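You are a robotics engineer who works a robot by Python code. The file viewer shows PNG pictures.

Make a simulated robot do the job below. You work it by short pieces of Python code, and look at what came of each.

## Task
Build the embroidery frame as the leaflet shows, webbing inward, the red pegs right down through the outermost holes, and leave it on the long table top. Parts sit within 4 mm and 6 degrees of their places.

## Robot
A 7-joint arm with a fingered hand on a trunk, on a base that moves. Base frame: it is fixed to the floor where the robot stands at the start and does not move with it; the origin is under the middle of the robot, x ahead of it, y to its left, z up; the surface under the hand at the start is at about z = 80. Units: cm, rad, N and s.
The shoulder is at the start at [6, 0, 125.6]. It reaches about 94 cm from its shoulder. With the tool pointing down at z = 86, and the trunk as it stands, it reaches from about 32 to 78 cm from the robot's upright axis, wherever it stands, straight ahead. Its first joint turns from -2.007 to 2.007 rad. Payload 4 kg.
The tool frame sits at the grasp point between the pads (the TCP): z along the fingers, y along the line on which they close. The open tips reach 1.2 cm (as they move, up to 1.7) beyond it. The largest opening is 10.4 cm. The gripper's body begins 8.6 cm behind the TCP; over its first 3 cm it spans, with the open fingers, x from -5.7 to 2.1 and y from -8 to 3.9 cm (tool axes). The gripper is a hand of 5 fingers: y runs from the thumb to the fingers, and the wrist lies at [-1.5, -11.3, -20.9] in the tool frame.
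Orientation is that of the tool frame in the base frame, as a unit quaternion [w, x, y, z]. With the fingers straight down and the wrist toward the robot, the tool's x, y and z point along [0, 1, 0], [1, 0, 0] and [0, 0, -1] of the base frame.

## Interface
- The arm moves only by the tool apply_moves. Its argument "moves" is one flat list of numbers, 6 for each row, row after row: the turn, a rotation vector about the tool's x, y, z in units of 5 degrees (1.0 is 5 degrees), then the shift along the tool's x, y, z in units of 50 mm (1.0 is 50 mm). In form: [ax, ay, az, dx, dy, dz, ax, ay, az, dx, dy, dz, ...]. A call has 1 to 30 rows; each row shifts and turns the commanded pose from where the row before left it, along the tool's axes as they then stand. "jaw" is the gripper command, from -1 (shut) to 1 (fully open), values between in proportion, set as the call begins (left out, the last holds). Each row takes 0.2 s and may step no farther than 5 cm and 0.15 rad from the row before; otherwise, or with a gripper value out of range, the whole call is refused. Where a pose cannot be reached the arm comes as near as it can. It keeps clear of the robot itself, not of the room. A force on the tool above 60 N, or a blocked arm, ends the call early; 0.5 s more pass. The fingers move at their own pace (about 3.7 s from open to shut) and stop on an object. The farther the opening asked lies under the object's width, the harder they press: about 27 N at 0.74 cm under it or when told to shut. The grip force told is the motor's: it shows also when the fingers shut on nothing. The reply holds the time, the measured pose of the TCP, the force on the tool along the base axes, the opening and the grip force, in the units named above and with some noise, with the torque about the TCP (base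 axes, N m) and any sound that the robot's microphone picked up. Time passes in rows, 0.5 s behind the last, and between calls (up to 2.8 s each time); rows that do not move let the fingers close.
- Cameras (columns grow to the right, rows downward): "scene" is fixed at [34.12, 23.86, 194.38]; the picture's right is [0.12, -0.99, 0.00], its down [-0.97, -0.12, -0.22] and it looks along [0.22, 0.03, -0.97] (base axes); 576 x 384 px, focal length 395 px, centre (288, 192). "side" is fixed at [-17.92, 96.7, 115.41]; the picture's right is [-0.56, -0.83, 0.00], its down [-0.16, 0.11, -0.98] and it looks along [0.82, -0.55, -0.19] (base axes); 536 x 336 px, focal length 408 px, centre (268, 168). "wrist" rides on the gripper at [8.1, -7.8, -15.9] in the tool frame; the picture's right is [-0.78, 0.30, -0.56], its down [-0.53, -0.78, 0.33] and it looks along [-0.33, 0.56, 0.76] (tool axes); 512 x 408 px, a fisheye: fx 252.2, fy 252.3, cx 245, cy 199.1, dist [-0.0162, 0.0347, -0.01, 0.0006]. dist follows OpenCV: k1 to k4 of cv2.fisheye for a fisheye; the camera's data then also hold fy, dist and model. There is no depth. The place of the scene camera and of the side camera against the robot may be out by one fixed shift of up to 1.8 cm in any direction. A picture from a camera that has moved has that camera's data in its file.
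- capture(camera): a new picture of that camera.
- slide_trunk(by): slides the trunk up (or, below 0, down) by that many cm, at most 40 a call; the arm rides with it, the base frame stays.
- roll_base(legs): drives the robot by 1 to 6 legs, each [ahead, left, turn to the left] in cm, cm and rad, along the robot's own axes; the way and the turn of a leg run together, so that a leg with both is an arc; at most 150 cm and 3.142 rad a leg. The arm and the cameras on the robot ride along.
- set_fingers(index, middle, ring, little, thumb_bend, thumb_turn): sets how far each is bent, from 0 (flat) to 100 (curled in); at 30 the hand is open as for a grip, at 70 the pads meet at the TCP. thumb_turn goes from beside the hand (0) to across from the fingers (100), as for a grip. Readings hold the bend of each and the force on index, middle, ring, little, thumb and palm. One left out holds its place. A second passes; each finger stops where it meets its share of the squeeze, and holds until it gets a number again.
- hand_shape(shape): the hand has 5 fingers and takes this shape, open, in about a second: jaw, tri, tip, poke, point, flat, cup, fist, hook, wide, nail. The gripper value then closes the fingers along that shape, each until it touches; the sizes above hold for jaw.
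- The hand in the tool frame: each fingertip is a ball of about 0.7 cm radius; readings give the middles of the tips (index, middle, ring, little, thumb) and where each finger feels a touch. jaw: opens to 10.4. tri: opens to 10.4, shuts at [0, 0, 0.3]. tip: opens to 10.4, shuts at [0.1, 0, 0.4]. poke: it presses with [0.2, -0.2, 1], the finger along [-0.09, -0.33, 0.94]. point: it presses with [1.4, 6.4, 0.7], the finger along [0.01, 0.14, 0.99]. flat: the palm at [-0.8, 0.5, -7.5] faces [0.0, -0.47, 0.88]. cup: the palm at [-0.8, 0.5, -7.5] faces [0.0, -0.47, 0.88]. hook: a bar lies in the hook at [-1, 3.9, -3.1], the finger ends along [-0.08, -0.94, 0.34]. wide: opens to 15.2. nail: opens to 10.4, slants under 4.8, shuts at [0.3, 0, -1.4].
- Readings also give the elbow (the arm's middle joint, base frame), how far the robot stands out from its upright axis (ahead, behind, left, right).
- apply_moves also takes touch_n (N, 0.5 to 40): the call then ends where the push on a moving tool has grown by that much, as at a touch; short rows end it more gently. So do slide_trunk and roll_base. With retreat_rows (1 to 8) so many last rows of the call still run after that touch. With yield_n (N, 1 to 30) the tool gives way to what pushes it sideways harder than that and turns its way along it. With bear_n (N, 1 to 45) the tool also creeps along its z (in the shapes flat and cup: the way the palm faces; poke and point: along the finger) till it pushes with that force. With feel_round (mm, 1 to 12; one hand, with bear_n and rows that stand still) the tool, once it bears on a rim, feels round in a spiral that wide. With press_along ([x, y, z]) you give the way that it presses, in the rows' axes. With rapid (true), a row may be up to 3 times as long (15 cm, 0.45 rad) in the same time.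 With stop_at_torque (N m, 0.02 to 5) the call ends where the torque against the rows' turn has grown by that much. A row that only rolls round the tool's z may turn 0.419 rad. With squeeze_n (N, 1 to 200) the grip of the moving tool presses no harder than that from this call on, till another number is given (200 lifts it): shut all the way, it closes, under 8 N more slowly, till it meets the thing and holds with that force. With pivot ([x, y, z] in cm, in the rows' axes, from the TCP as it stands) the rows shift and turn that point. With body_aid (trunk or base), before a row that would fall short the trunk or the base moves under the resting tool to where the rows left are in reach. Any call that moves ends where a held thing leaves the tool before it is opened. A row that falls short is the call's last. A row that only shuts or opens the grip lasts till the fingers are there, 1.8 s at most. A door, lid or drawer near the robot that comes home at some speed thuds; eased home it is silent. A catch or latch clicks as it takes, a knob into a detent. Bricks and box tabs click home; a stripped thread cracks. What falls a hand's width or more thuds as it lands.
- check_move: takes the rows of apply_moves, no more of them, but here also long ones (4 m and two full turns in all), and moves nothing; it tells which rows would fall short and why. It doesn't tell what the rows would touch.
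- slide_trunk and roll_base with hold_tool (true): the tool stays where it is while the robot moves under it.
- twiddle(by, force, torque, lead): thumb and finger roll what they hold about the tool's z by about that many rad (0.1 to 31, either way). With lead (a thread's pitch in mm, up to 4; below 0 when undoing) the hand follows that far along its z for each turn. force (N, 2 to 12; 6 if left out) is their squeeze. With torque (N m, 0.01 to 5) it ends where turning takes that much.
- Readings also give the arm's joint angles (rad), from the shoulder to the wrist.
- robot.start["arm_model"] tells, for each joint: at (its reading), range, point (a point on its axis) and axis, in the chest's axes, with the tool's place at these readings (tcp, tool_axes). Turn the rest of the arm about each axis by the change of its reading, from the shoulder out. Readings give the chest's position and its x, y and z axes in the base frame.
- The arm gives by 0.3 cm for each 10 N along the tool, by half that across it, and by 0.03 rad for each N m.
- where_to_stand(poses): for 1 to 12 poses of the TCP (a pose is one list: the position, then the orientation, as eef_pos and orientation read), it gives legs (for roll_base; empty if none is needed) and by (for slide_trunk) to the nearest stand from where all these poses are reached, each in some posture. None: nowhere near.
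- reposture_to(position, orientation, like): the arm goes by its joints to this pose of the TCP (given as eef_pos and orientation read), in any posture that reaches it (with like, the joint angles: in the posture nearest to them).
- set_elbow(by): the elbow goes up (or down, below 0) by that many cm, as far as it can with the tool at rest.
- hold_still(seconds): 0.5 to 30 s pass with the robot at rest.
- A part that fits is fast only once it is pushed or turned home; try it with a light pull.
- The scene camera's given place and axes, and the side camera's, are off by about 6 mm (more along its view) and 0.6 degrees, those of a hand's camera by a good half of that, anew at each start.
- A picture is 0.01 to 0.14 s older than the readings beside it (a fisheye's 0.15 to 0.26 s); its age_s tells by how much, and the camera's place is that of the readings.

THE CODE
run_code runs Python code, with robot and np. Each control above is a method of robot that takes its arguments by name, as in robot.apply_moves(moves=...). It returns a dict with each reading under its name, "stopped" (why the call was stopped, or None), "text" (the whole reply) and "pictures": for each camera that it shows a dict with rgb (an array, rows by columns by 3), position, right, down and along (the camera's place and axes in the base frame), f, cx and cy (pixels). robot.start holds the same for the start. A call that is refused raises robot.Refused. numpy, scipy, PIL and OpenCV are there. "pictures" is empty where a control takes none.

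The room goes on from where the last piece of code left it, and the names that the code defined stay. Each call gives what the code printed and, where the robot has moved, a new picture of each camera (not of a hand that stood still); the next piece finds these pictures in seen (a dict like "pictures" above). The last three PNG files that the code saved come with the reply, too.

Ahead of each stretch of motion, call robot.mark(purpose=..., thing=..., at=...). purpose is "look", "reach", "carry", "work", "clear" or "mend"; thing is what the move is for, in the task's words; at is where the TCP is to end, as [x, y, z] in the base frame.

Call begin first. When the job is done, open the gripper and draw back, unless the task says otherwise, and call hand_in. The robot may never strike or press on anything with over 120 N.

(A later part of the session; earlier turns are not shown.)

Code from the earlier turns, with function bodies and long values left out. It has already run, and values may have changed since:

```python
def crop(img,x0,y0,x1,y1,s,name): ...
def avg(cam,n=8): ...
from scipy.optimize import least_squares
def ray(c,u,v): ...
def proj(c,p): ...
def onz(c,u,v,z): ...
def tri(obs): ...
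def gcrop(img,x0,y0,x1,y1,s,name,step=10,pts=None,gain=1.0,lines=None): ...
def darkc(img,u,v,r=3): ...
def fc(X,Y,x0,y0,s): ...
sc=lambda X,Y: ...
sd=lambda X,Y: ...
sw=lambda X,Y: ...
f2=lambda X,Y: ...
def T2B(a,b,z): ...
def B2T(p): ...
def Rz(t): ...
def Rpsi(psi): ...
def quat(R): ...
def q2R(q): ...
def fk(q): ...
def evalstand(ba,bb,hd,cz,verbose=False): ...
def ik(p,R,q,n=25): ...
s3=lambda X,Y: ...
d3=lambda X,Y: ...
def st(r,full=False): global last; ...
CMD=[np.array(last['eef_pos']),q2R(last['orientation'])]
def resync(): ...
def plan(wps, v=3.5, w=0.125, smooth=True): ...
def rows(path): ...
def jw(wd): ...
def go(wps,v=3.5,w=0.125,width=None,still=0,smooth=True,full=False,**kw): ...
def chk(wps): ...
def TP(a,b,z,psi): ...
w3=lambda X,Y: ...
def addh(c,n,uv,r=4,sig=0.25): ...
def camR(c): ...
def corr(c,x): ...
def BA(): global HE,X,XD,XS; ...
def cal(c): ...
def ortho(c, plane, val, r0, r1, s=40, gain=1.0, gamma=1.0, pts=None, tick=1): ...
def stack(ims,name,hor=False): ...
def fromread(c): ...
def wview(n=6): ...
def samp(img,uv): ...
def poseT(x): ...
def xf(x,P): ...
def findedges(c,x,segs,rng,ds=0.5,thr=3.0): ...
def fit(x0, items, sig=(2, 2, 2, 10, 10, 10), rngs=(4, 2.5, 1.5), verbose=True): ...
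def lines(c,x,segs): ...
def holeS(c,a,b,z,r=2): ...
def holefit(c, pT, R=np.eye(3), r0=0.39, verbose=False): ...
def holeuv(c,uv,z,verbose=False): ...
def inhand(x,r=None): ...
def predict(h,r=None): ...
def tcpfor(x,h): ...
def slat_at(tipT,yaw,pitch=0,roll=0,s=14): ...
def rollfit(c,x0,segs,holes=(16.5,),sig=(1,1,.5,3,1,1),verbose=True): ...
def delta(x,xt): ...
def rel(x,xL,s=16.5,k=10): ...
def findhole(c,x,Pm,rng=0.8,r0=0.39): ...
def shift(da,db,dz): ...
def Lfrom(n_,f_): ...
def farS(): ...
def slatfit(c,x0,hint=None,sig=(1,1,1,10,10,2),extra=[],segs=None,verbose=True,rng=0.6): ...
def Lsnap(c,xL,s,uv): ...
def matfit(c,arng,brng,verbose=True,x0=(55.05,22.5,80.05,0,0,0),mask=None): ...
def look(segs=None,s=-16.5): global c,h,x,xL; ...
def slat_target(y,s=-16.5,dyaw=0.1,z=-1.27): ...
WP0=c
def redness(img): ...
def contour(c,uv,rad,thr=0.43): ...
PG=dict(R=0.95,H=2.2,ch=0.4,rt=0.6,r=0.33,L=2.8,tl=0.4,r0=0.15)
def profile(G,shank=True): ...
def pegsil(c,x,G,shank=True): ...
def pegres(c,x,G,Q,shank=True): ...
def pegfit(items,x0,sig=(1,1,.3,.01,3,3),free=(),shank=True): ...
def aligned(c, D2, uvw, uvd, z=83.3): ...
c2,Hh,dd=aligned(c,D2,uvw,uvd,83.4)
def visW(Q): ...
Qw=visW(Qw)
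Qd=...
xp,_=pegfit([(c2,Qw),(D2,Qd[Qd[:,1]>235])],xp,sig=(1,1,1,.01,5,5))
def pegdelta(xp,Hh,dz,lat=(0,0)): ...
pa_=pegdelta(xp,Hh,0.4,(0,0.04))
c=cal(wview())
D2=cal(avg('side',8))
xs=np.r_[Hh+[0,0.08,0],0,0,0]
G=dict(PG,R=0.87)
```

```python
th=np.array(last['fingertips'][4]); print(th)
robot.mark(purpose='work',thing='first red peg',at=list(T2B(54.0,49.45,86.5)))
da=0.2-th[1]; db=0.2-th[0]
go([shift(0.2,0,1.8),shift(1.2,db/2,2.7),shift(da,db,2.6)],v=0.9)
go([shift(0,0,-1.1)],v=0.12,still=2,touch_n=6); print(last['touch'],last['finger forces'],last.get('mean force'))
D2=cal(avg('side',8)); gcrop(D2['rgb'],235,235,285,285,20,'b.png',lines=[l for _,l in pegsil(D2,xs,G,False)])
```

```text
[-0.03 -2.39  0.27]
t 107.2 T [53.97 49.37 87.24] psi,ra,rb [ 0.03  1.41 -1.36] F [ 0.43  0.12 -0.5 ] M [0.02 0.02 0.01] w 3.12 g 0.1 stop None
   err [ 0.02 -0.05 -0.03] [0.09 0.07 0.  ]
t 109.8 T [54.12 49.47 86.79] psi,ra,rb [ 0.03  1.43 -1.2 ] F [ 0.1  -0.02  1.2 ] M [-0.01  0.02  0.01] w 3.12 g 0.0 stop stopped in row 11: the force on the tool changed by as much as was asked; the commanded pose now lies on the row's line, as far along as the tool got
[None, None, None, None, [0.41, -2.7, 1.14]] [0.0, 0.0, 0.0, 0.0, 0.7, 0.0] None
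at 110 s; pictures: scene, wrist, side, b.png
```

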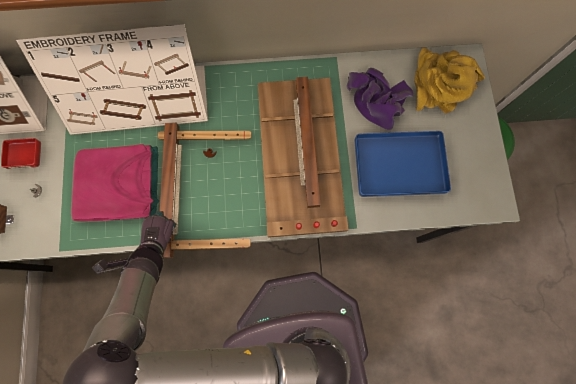

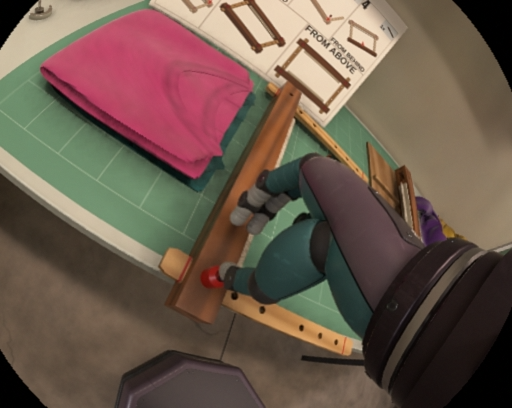

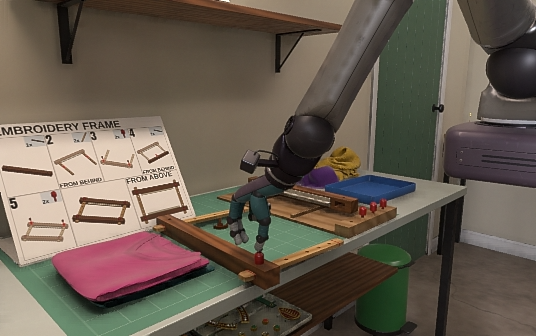

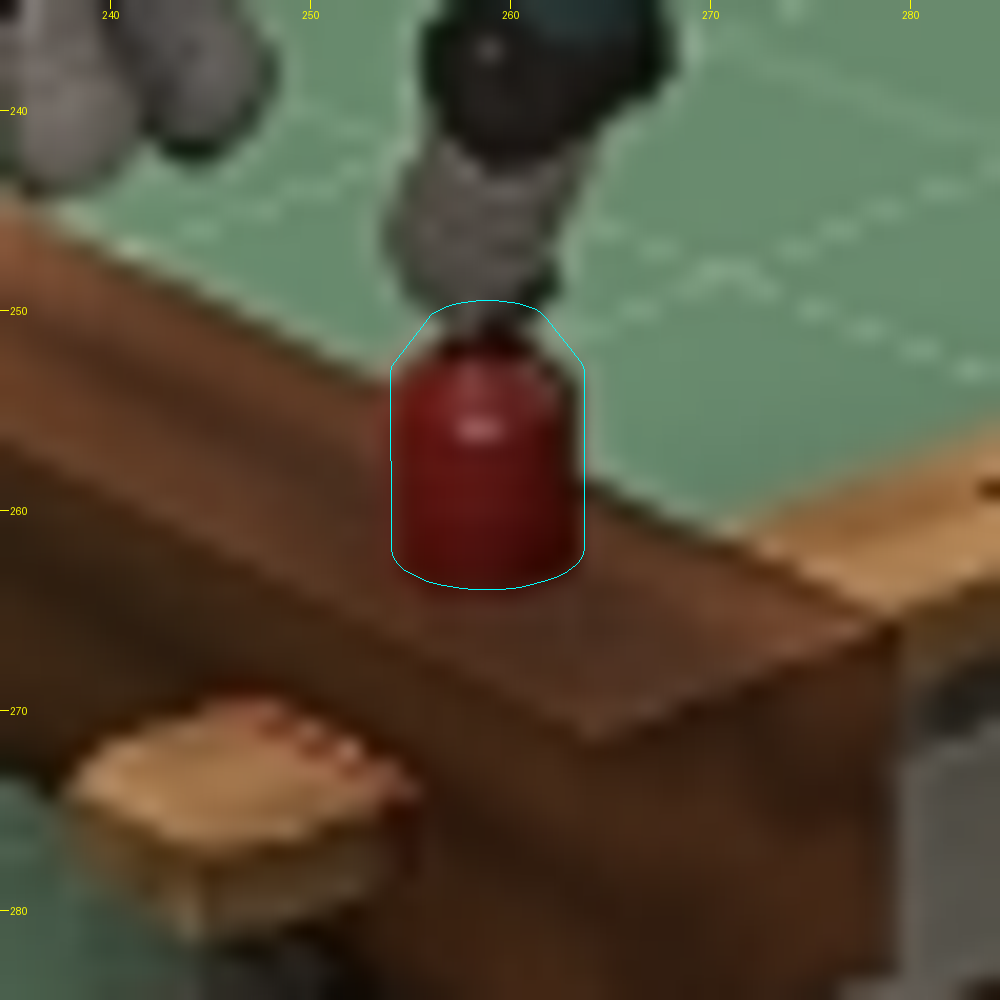

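```python
robot.mark(purpose='reach',thing='second red peg',at=list(T2B(53.8,11.6,84.85)))
go([shift(0,-1,2),TP(54,15,89.5,0),TP(53.9,11.6,87.2,0)],v=3.5,still=1)
c=cal(wview()); D2=cal(avg('side',8))
PG.update(H=2.05,R=0.87)
def pegonrack(c,a,b):
    m=matfit(c,(54,80),(22,44)); z=B2T(xf(m,(a-55.2,b-22.5,0)))[2]+3.55
    Qw=contour(c,proj(c,T2B(a,b,z+1)),25,0.33)
    xp,g=pegfit([(c,Qw)],[a,b,z,0,0,0],sig=(1,1,.03,.01,.5,.5),free=('R',),shank=False)
    gcrop(c['rgb'],190,220,260,290,10,'a.png',lines=[l for _,l in pegsil(c,xp,PG,False)]); return xp
pegonrack(WP0,53.8,16.55)
xp=pegonrack(c,53.82,11.65)
gcrop(D2['rgb'],235,235,285,285,20,'b.png',lines=[l for _,l in pegsil(D2,xs,PG,False)])
gcrop(D2['rgb'],325,180,390,235,15,'c.png')
```

```text
t 113.1 T [53.69 11.26 87.21] psi,ra,rb [ 0.05  0.02 -0.57] F [-0.61 -0.49  0.1 ] M [ 0.   -0.03 -0.01] w 3.07 g 0.0 stop None
   err [-0.21 -0.34  0.01] [ 0.02 -0.57  0.05]
mat [55.36 22.51 79.65  0.1  -0.   -0.05] sd [0.02 0.01 0.03 0.04 0.07 0.08] n 338
peg [53.73 16.57 83.2   0.   -0.05  0.04] sd [0.02 0.02 0.03 0.01 0.51 0.5 ] {'R': np.float64(0.88)} med 0.18 tip [53.73 16.57 80.05]
mat [55.31 22.36 79.82  0.13 -0.23 -0.22] sd [0.02 0.02 0.04 0.05 0.07 0.08] n 326
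peg [53.7  11.42 83.41  0.   -1.73  0.05] sd [0.03 0.02 0.03 0.01 1.57 0.52] {'R': np.float64(0.88)} med 0.21 tip [53.8  11.42 80.26]
at 113 s; pictures: scene, wrist, side, a.png, b.png, c.png
```

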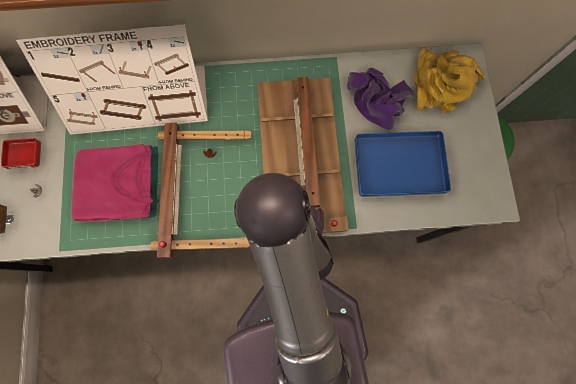

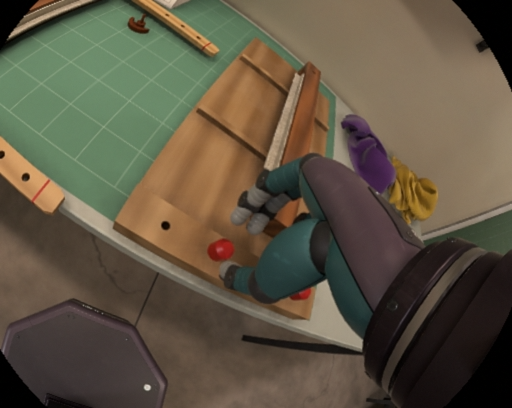

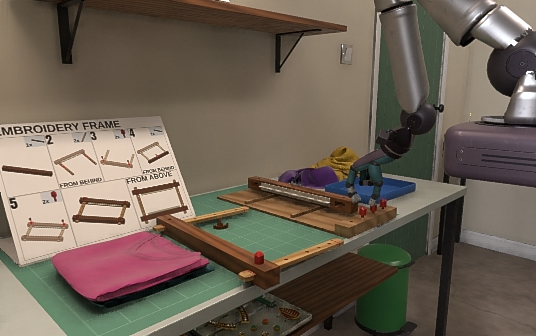

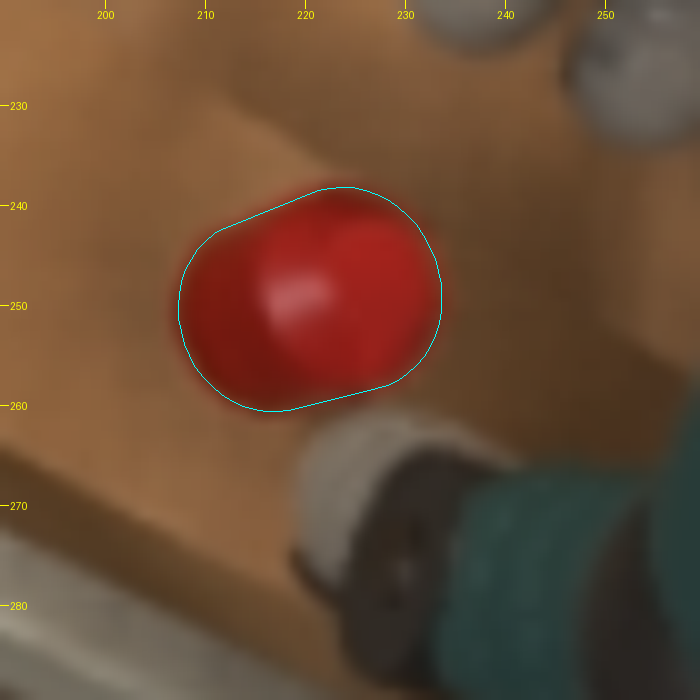

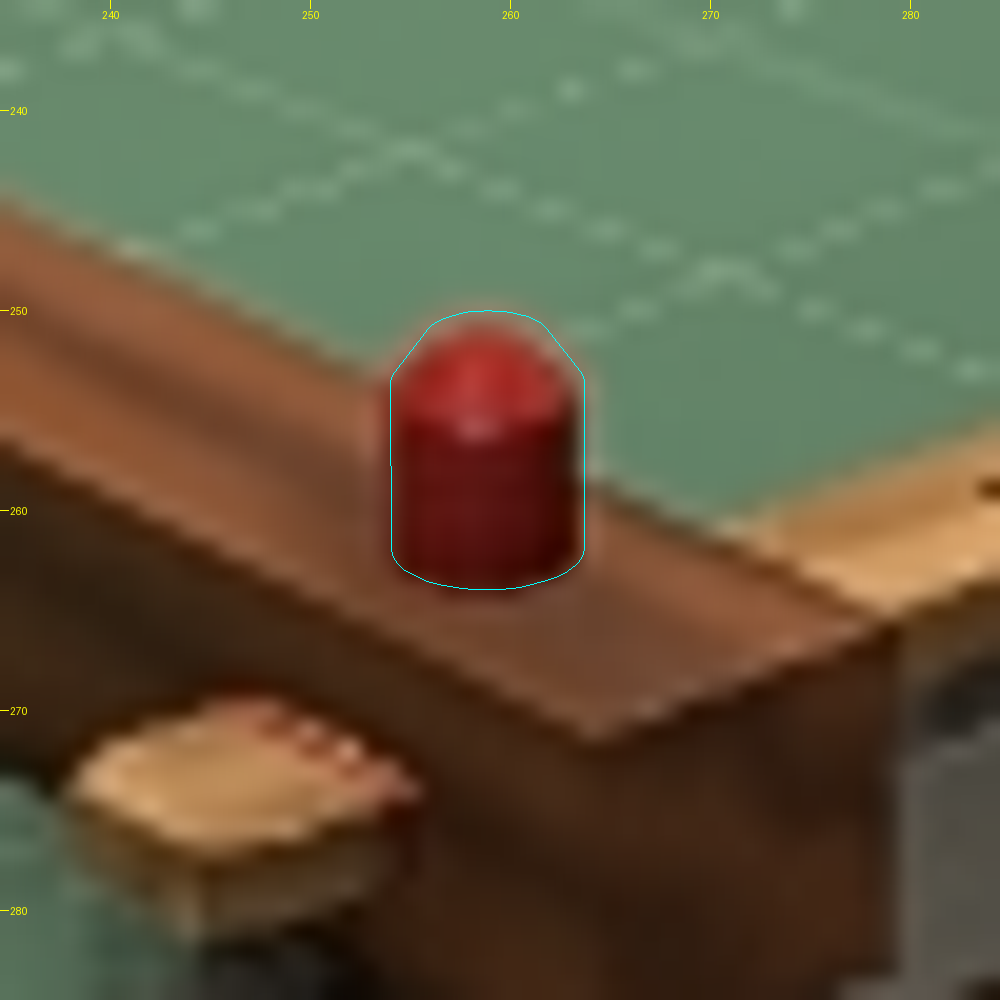

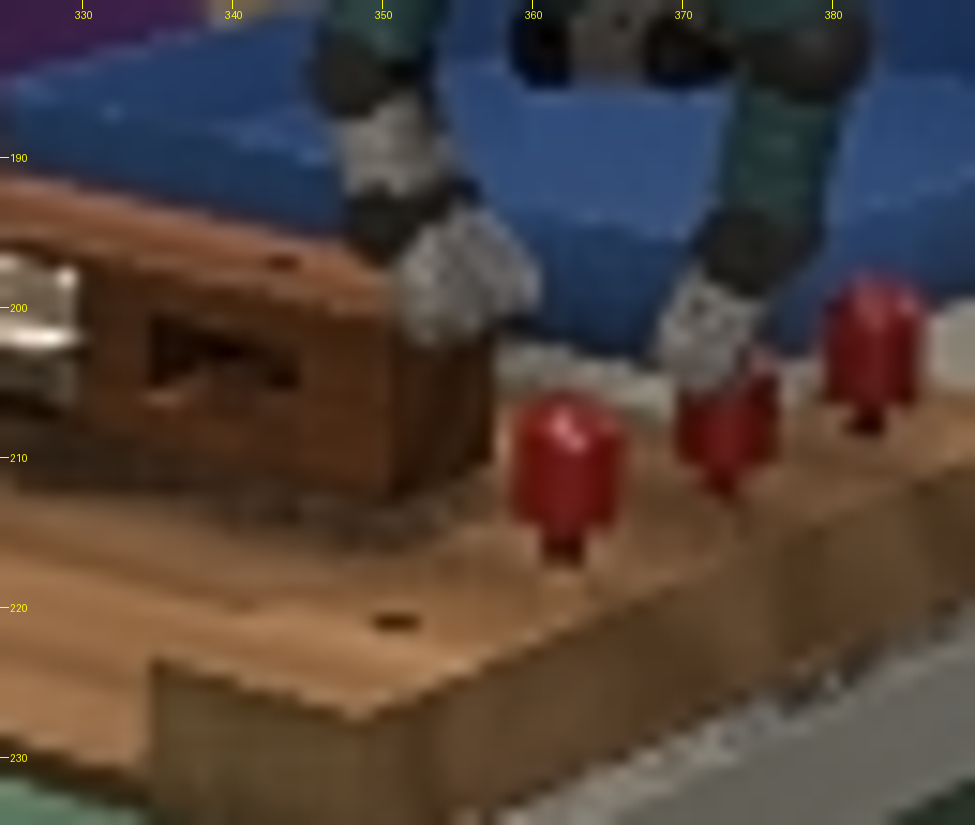

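```python
off=B2T(CMD[0]-np.array(last['eef_pos']))
go([(T2B(*(xp[:3]+[0.0,0,1.52]+0.8*off)),CMD[1])],v=0.7)
go([],still=5,jaw=-1,squeeze_n=12); print(last['touch'],last['fingertips'],last['finger forces'])
assert last['finger forces'][4]>5 and last['width']>0.5
robot.mark(purpose='carry',thing='second red peg',at=list(T2B(84.5,47.6,88.6)))
go([shift(0.03,0.03,4.2)],v=0.8); print(last['touch'],last['finger forces'])
assert last['finger forces'][4]>5 and last['width']>0.5
go([TP(58,17,90.3,0),TP(82,45,90,0),TP(84.45,47.6,88.6,0)],v=3,still=2)
c=cal(wview()); D2=cal(avg('side',8)); xp0=np.r_[B2T(last['eef_pos'])+[0.05,0.05,-1.4],0,0,0]
gcrop(c['rgb'],170,200,280,300,9,'a.png',lines=[l for _,l in pegsil(c,xp0,PG)])
gcrop(D2['rgb'],145,180,195,230,20,'b.png',lines=[l for _,l in pegsil(D2,xp0,PG)])
```

```text
t 114.6 T [53.69 11.66 84.81] psi,ra,rb [ 0.05  0.02 -0.57] F [ 0.04  0.71 -0.1 ] M [-0.03 -0.    0.03] w 3.07 g 0.0 stop None
   err [-0.17 -0.04 -0.11] [ 0.02 -0.57  0.05]
t 117.3 T [53.63 11.62 84.79] psi,ra,rb [ 0.04  0.11 -0.5 ] F [-2.23  0.55  0.7 ] M [ 0.02 -0.   -0.03] w 1.14 g 11.2 stop None
   err [-0.23 -0.08 -0.13] [ 0.11 -0.5   0.05]
[[0.56, 0.93, 0.3], [-0.63, 0.82, 0.3], None, None, [-0.05, -0.69, 0.28]] [[0.93, 1.22, 0.37], [-0.91, 1.21, 0.26], [-2.47, -0.6, -6.41], [-3.73, -0.55, -6.91], [-0.03, -1.23, 0.34]] [4.4, 4.0, 0.1, 0.0, 9.2, 0.0]
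t 119.1 T [53.75 11.71 88.94] psi,ra,rb [ 0.04  0.11 -0.5 ] F [-0.39 -0.43  0.3 ] M [ 0.01 -0.01  0.01] w 1.17 g 12.0 stop None
   err [-0.14 -0.02 -0.18] [ 0.11 -0.5   0.05]
[[0.59, 0.9, 0.27], [-0.61, 0.96, 0.34], None, None, [-0.13, -0.73, 0.29]] [6.0, 5.1, 0.0, 0.0, 9.7, 0.0]
t 123.1 T [84.08 47.35 88.7 ] psi,ra,rb [ 0.05  0.04 -0.41] F [ 0.65  0.69 -0.8 ] M [ 0.02 -0.02 -0.01] w 1.17 g 12.1 stop None
   err [-0.37 -0.25  0.1 ] [ 0.04 -0.41  0.05]
at 123 s; pictures: scene, wrist, side, a.png, b.png
```

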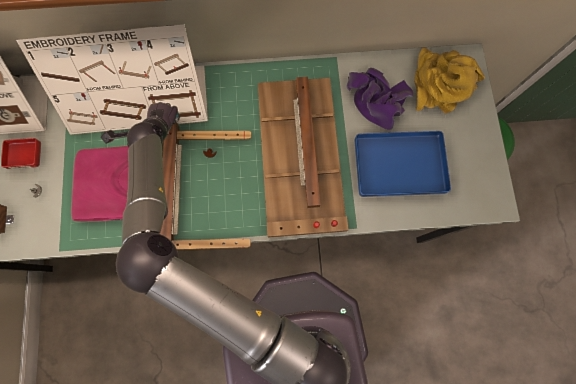

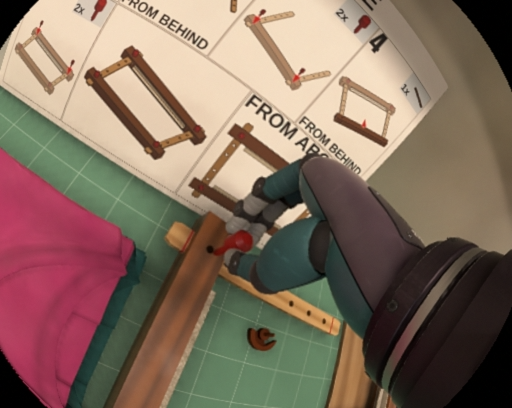

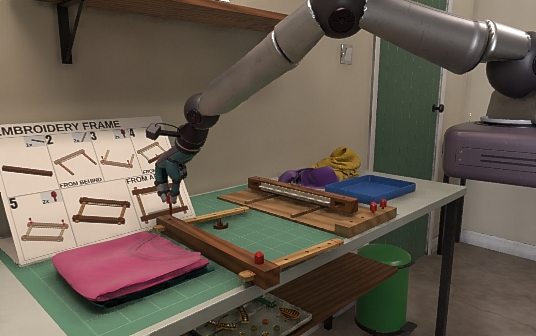

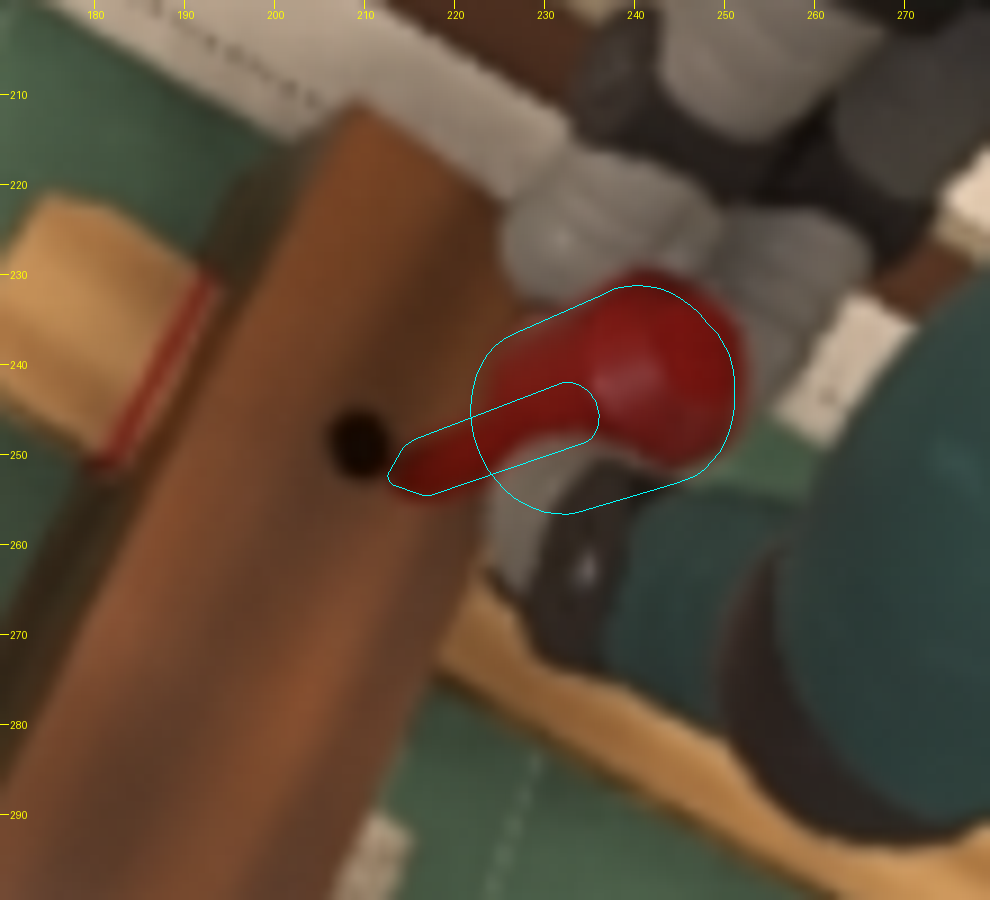

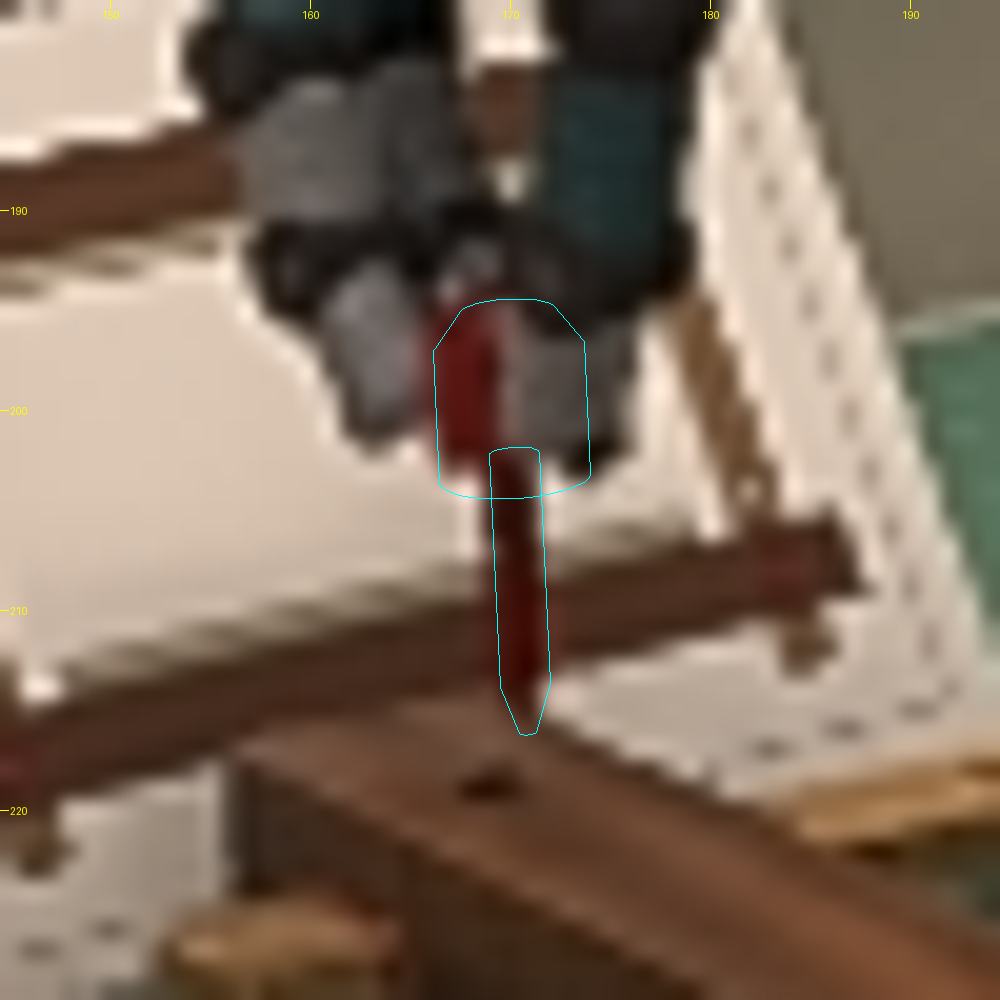

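```python
PG.update(L=3.2,tl=0.6,r=0.29,R=0.8,H=2.0,r0=0.1,rt=0.52)
def pegmeasure(hw,hd,tipw,tipd,shd,z=83.35):
    global c2,Hh,dd,xp
    uvw=holeuv(c,hw,83.25,True); uvd=darkc(D2['rgb'],*hd,2); c2,Hh,dd=aligned(c,D2,uvw,uvd,z); print('hole',Hh,'shift',dd,uvw,uvd)
    Qw=contour(c,(235,243),28,0.40); Qw=Qw[~((Qw[:,1]>246.5)&(Qw[:,0]>223)&(Qw[:,0]<243))&(np.linalg.norm(Qw-uvw,axis=1)>5)]
    x0=np.r_[B2T(last['eef_pos'])+dd+[0.1,0.05,-1.35],0,0,0]
    def res(y): return np.r_[(y-x0)/[1,1,.3,.01,5,5],pegres(c2,y,PG,Qw)/1.2,(proj(c2,xf(y,(0,0,-PG['L'])))-tipw)/0.5,(proj(D2,xf(y,(0,0,-PG['L'])))-tipd)/[0.25,0.6],(proj(D2,xf(y,(0,0,-0.25)))-shd)/[0.25,0.6]]
    s=least_squares(res,x0,loss='soft_l1',f_scale=0.7); xp=s.x
    print('peg',xp,'tip-hole',B2T(xf(xp,(0,0,-PG['L'])))-Hh,'by tips only',B2T(tri([(c2,tipw),(D2,tipd)])[0])-Hh,'in hand',xp[:3]-B2T(last['eef_pos'])-dd)
    gcrop(c['rgb'],195,215,265,275,14,'a.png',lines=[l for _,l in pegsil(c2,xp,PG)]); u,v=np.round(uvd).astype(int)
    gcrop(D2['rgb'],u-20,v-38,u+20,v+8,18,'b.png',lines=[l for _,l in pegsil(D2,xp,PG)])
pegmeasure((209.4,248.9),(169,218.7),(213.2,252.8),(170.9,215.8),(170.0,203.3))
```

```text
hole [84.59 47.57 83.25] r 0.362 res 0.013
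hole [84.73 47.58 83.35] shift [ 0.16 -0.    0.06] [209.45 248.96] [169.   218.94]
peg [84.39 47.33 87.39  0.    3.06 -0.03] tip-hole [-0.51 -0.25  0.84] by tips only [-0.5  -0.21  0.84] in hand [ 0.16 -0.01 -1.37]
at 123 s; pictures: a.png, b.png
```

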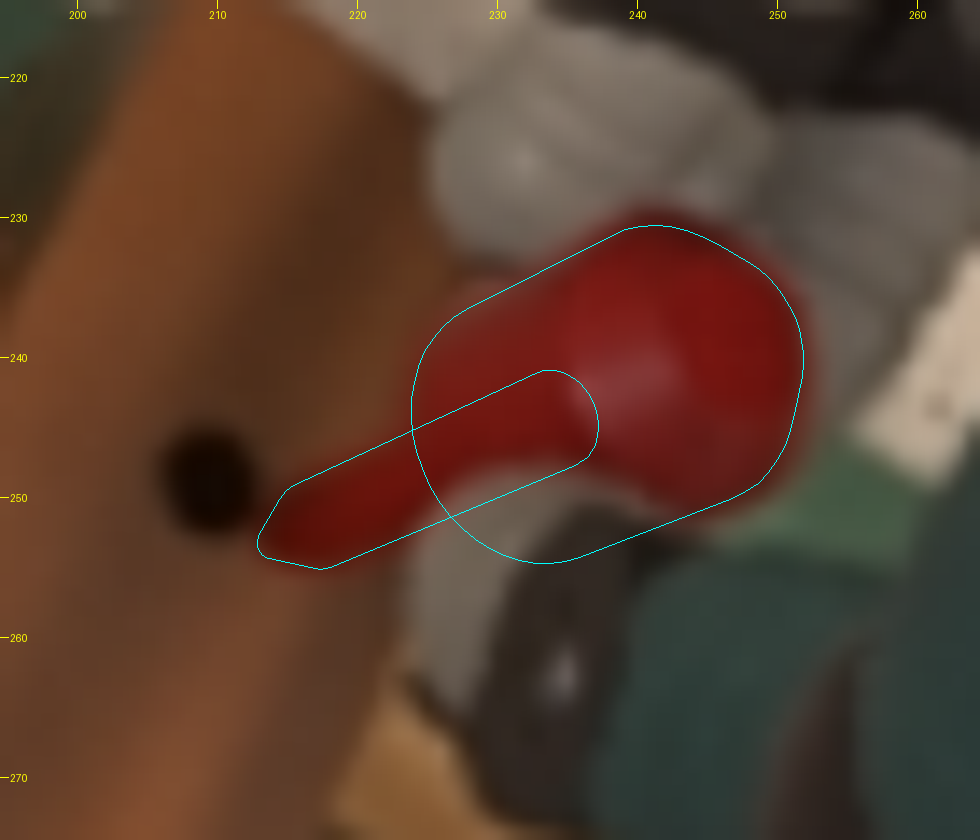

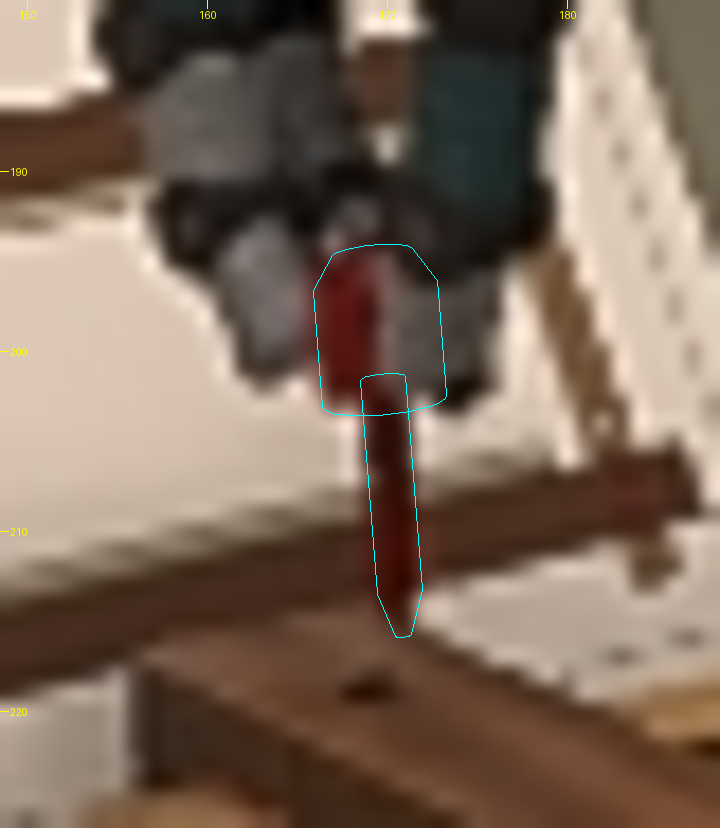

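```python
robot.mark(purpose='work',thing='second red peg',at=list(T2B(84.5,47.6,84.6)))
pa_=pegdelta(xp,Hh,0.4,(0,0.0)); print(B2T(pa_[0]-CMD[0]))
go([pa_,(pa_[0]+[0,0,-1.2],pa_[1])],v=0.22,w=0.015,still=1,touch_n=6); print(last['touch'],last['finger forces'])
c=cal(wview()); D2=cal(avg('side',8))
gcrop(c['rgb'],170,200,280,300,9,'a.png'); gcrop(D2['rgb'],145,185,195,235,20,'b.png')
```

```text
[ 0.26  0.25 -0.45]
t 125.9 T [84.67 47.83 87.69] psi,ra,rb [-0.03 -0.02 -3.42] F [-0.96  0.3   2.2 ] M [-0.01 -0.01  0.01] w 1.18 g 12.0 stop stopped in row 12: the force on the tool changed by as much as was asked; the commanded pose now lies on the row's line, as far along as the tool got
[[0.58, 0.99, 0.25], [-0.55, 0.91, 0.31], None, None, [-0.14, -0.74, 0.35]] [5.8, 6.2, 0.1, 0.0, 10.4, 0.0]
at 126 s; pictures: scene, wrist, side, a.png, b.png
```

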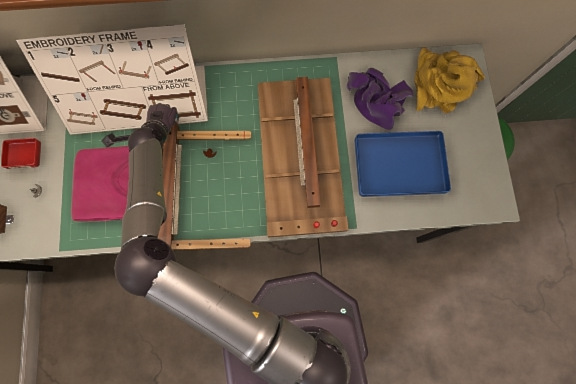

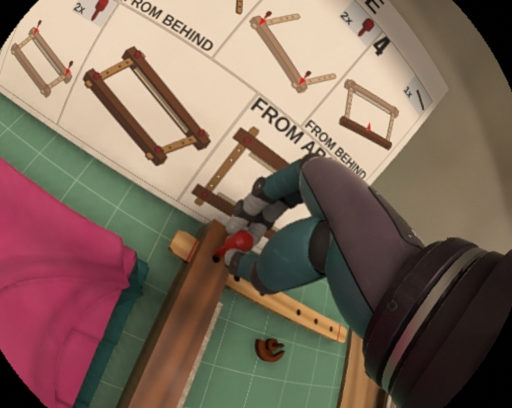

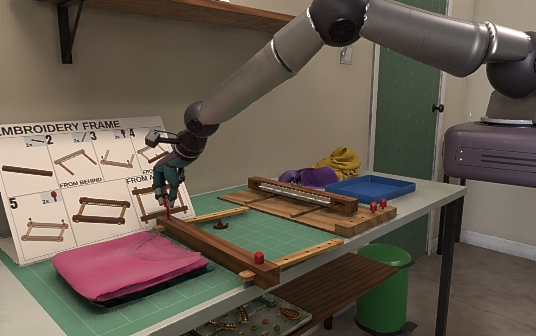

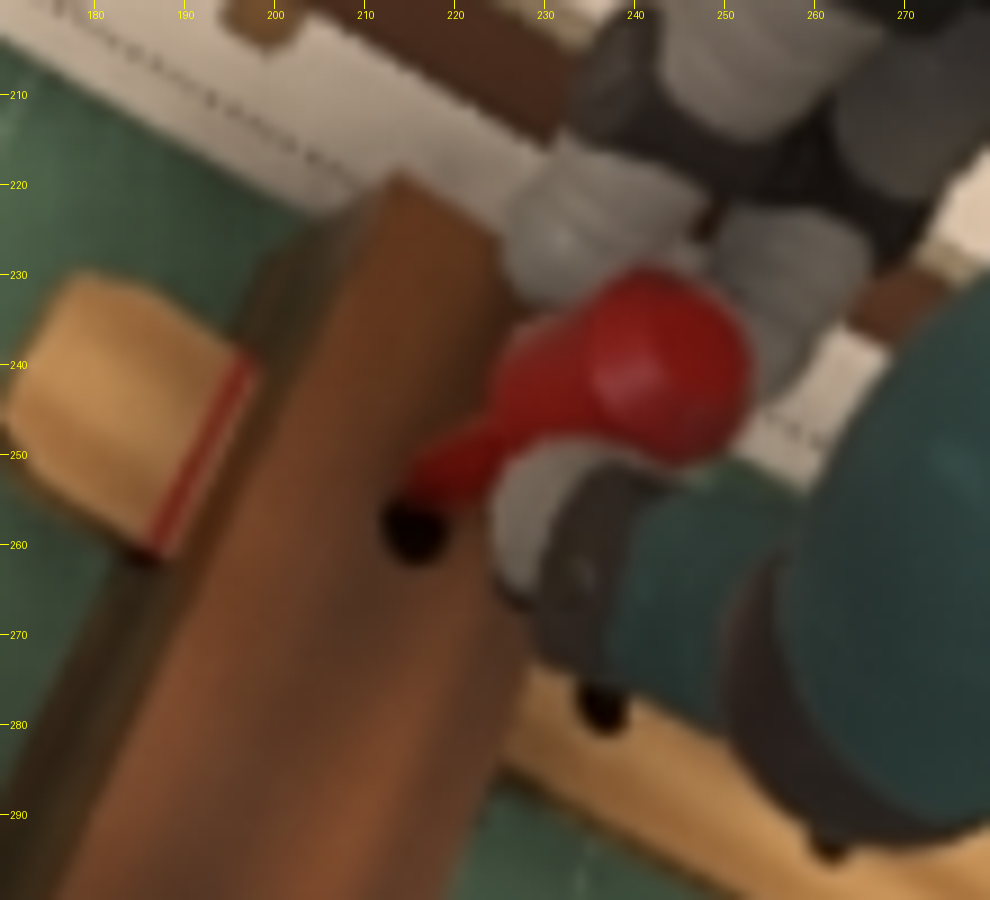

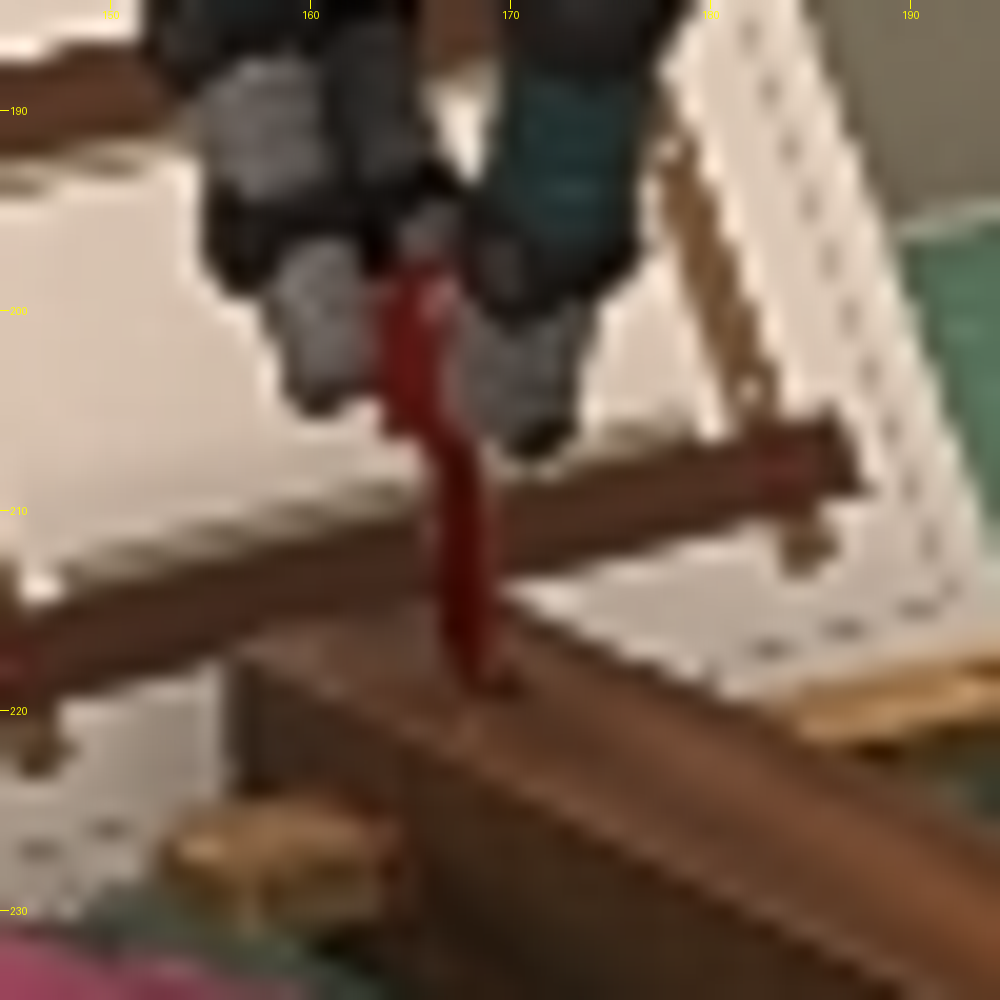

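```python
print(B2T(onz(c,215.3,258.3,83.25))-B2T(onz(c,214.6,253.6,83.25)))
go([shift(-0.1,-0.07,0.08),shift(-0.3,-0.2,0.03),shift(-0.3,-0.2,-0.7)],v=0.14,still=1,touch_n=6); print(last['touch'],last['finger forces'])
c=cal(wview()); D2=cal(avg('side',8))
gcrop(c['rgb'],170,200,280,300,9,'a.png'); gcrop(D2['rgb'],145,185,195,235,20,'b.png',lines=[proj(D2,np.array([T2B(*Hh),T2B(*Hh)+[0,0,5]]))])
```

```text
[-0.38 -0.22  0.  ]
t 128.2 T [84.43 47.68 87.6 ] psi,ra,rb [ 0.13  0.21 -3.69] F [ 0.49 -0.1   1.6 ] M [ 0.02 -0.02 -0.01] w 1.19 g 12.2 stop stopped in row 9: the force on the tool changed by as much as was asked; the commanded pose now lies on the row's line, as far along as the tool got
[[0.53, 0.84, 0.36], [-0.66, 0.91, 0.31], None, None, [-0.09, -0.68, 0.29]] [6.7, 6.4, 0.1, 0.0, 9.6, 0.1]
at 128 s; pictures: scene, wrist, side, a.png, b.png
```

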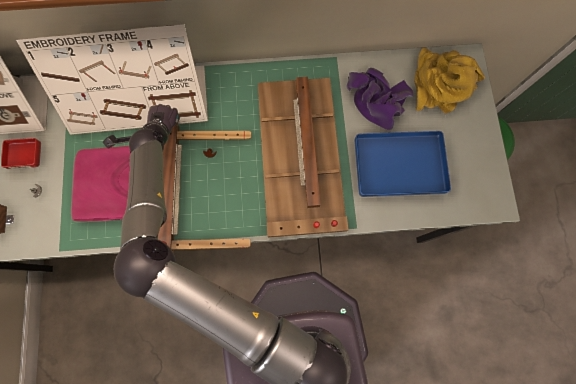

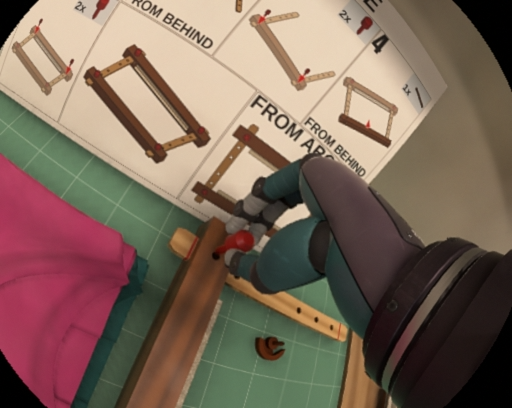

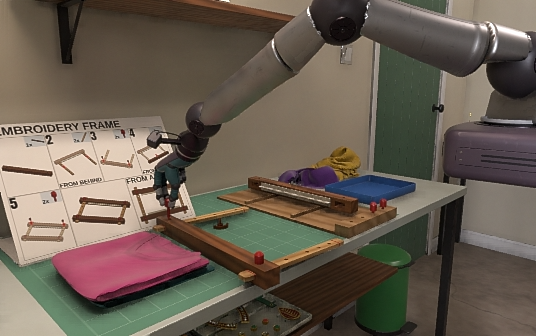

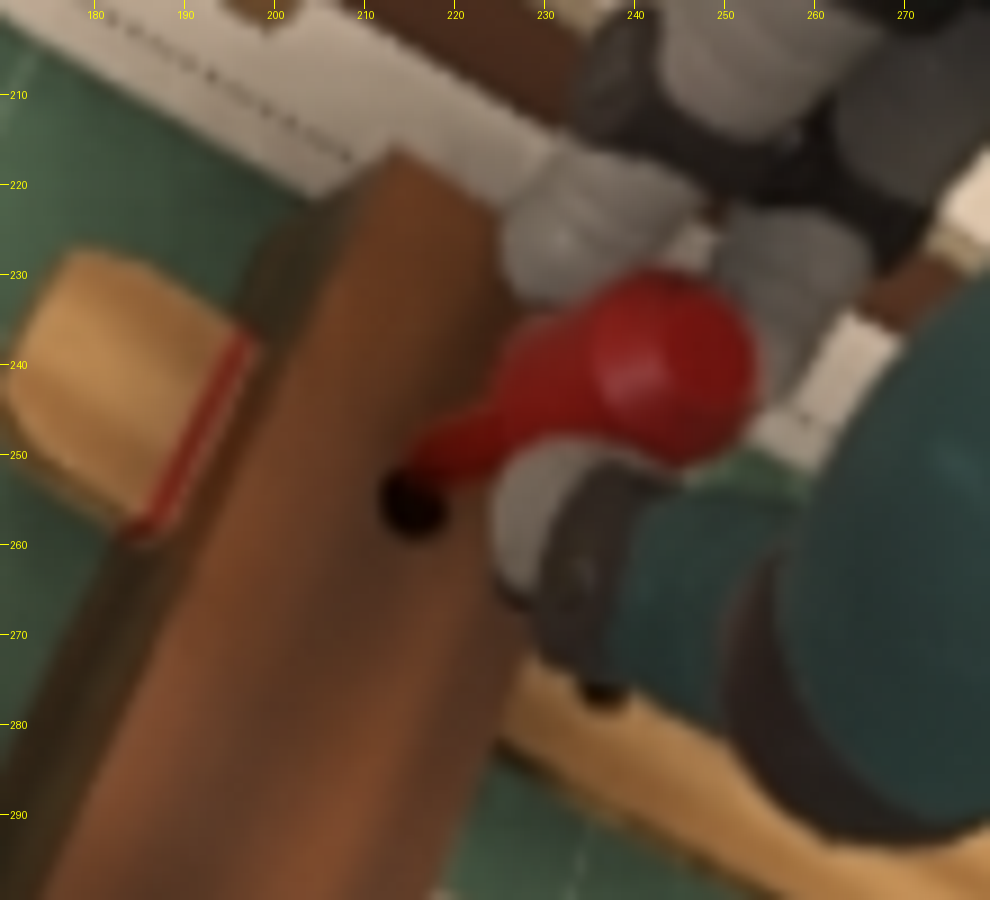

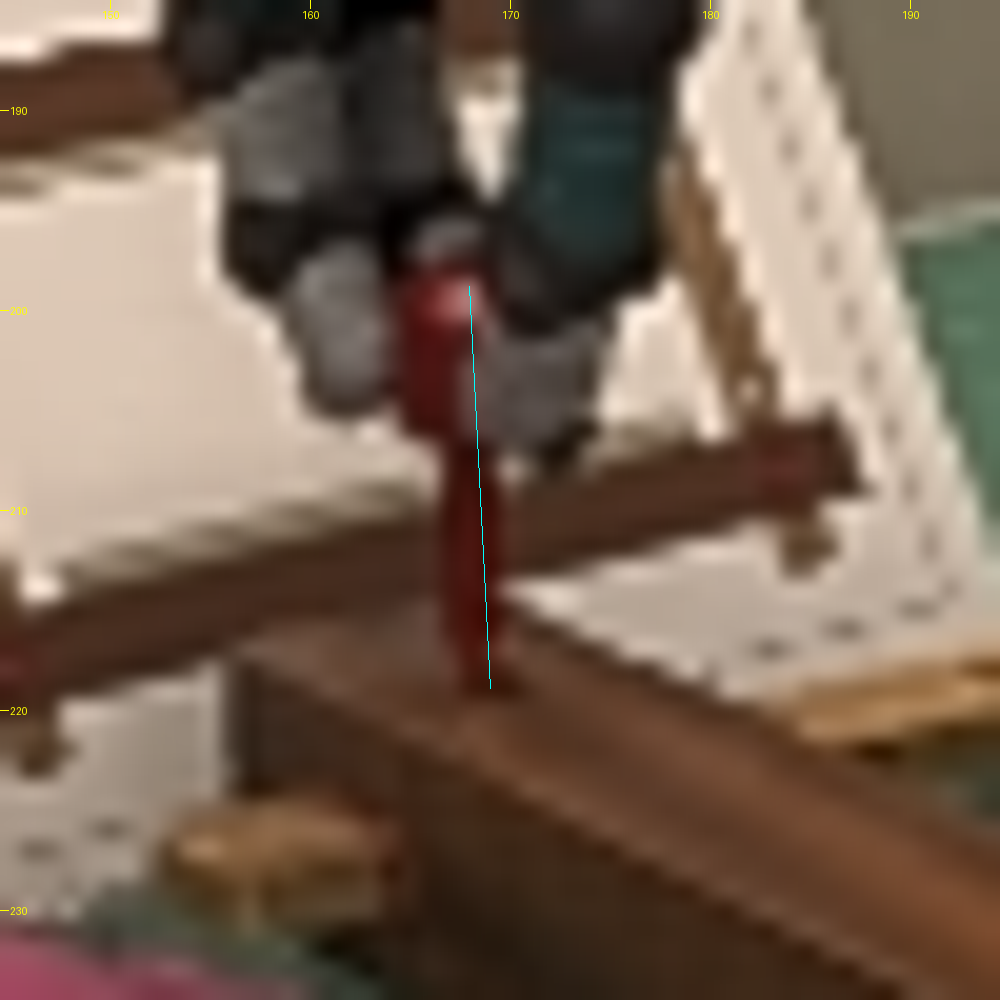

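```python
robot.mark(purpose='mend',thing='second red peg',at=list(T2B(84.3,47.6,87.9)))
go([shift(0,0,0.3),shift(-0.15,-0.03,0.35)],v=0.2,still=1); print(last['touch'],last['finger forces'])
c=cal(wview()); D2=cal(avg('side',8))
gcrop(c['rgb'],195,215,265,275,14,'a.png'); gcrop(D2['rgb'],150,190,190,225,25,'b.png',lines=[proj(D2,np.array([T2B(*Hh),T2B(*Hh)+[0,0,5]]))])
```

```text
t 129.4 T [84.29 47.57 87.81] psi,ra,rb [ 0.13  0.21 -3.69] F [-0.41 -1.04  0.7 ] M [-0.   -0.01  0.03] w 1.18 g 12.2 stop None
   err [ 0.01 -0.09 -0.14] [ 0. -0.  0.]
[[0.66, 0.88, 0.34], [-0.66, 0.93, 0.27], None, None, [-0.11, -0.66, 0.31]] [6.7, 6.0, 0.0, 0.0, 9.5, 0.1]
at 129 s; pictures: scene, wrist, side, a.png, b.png
```

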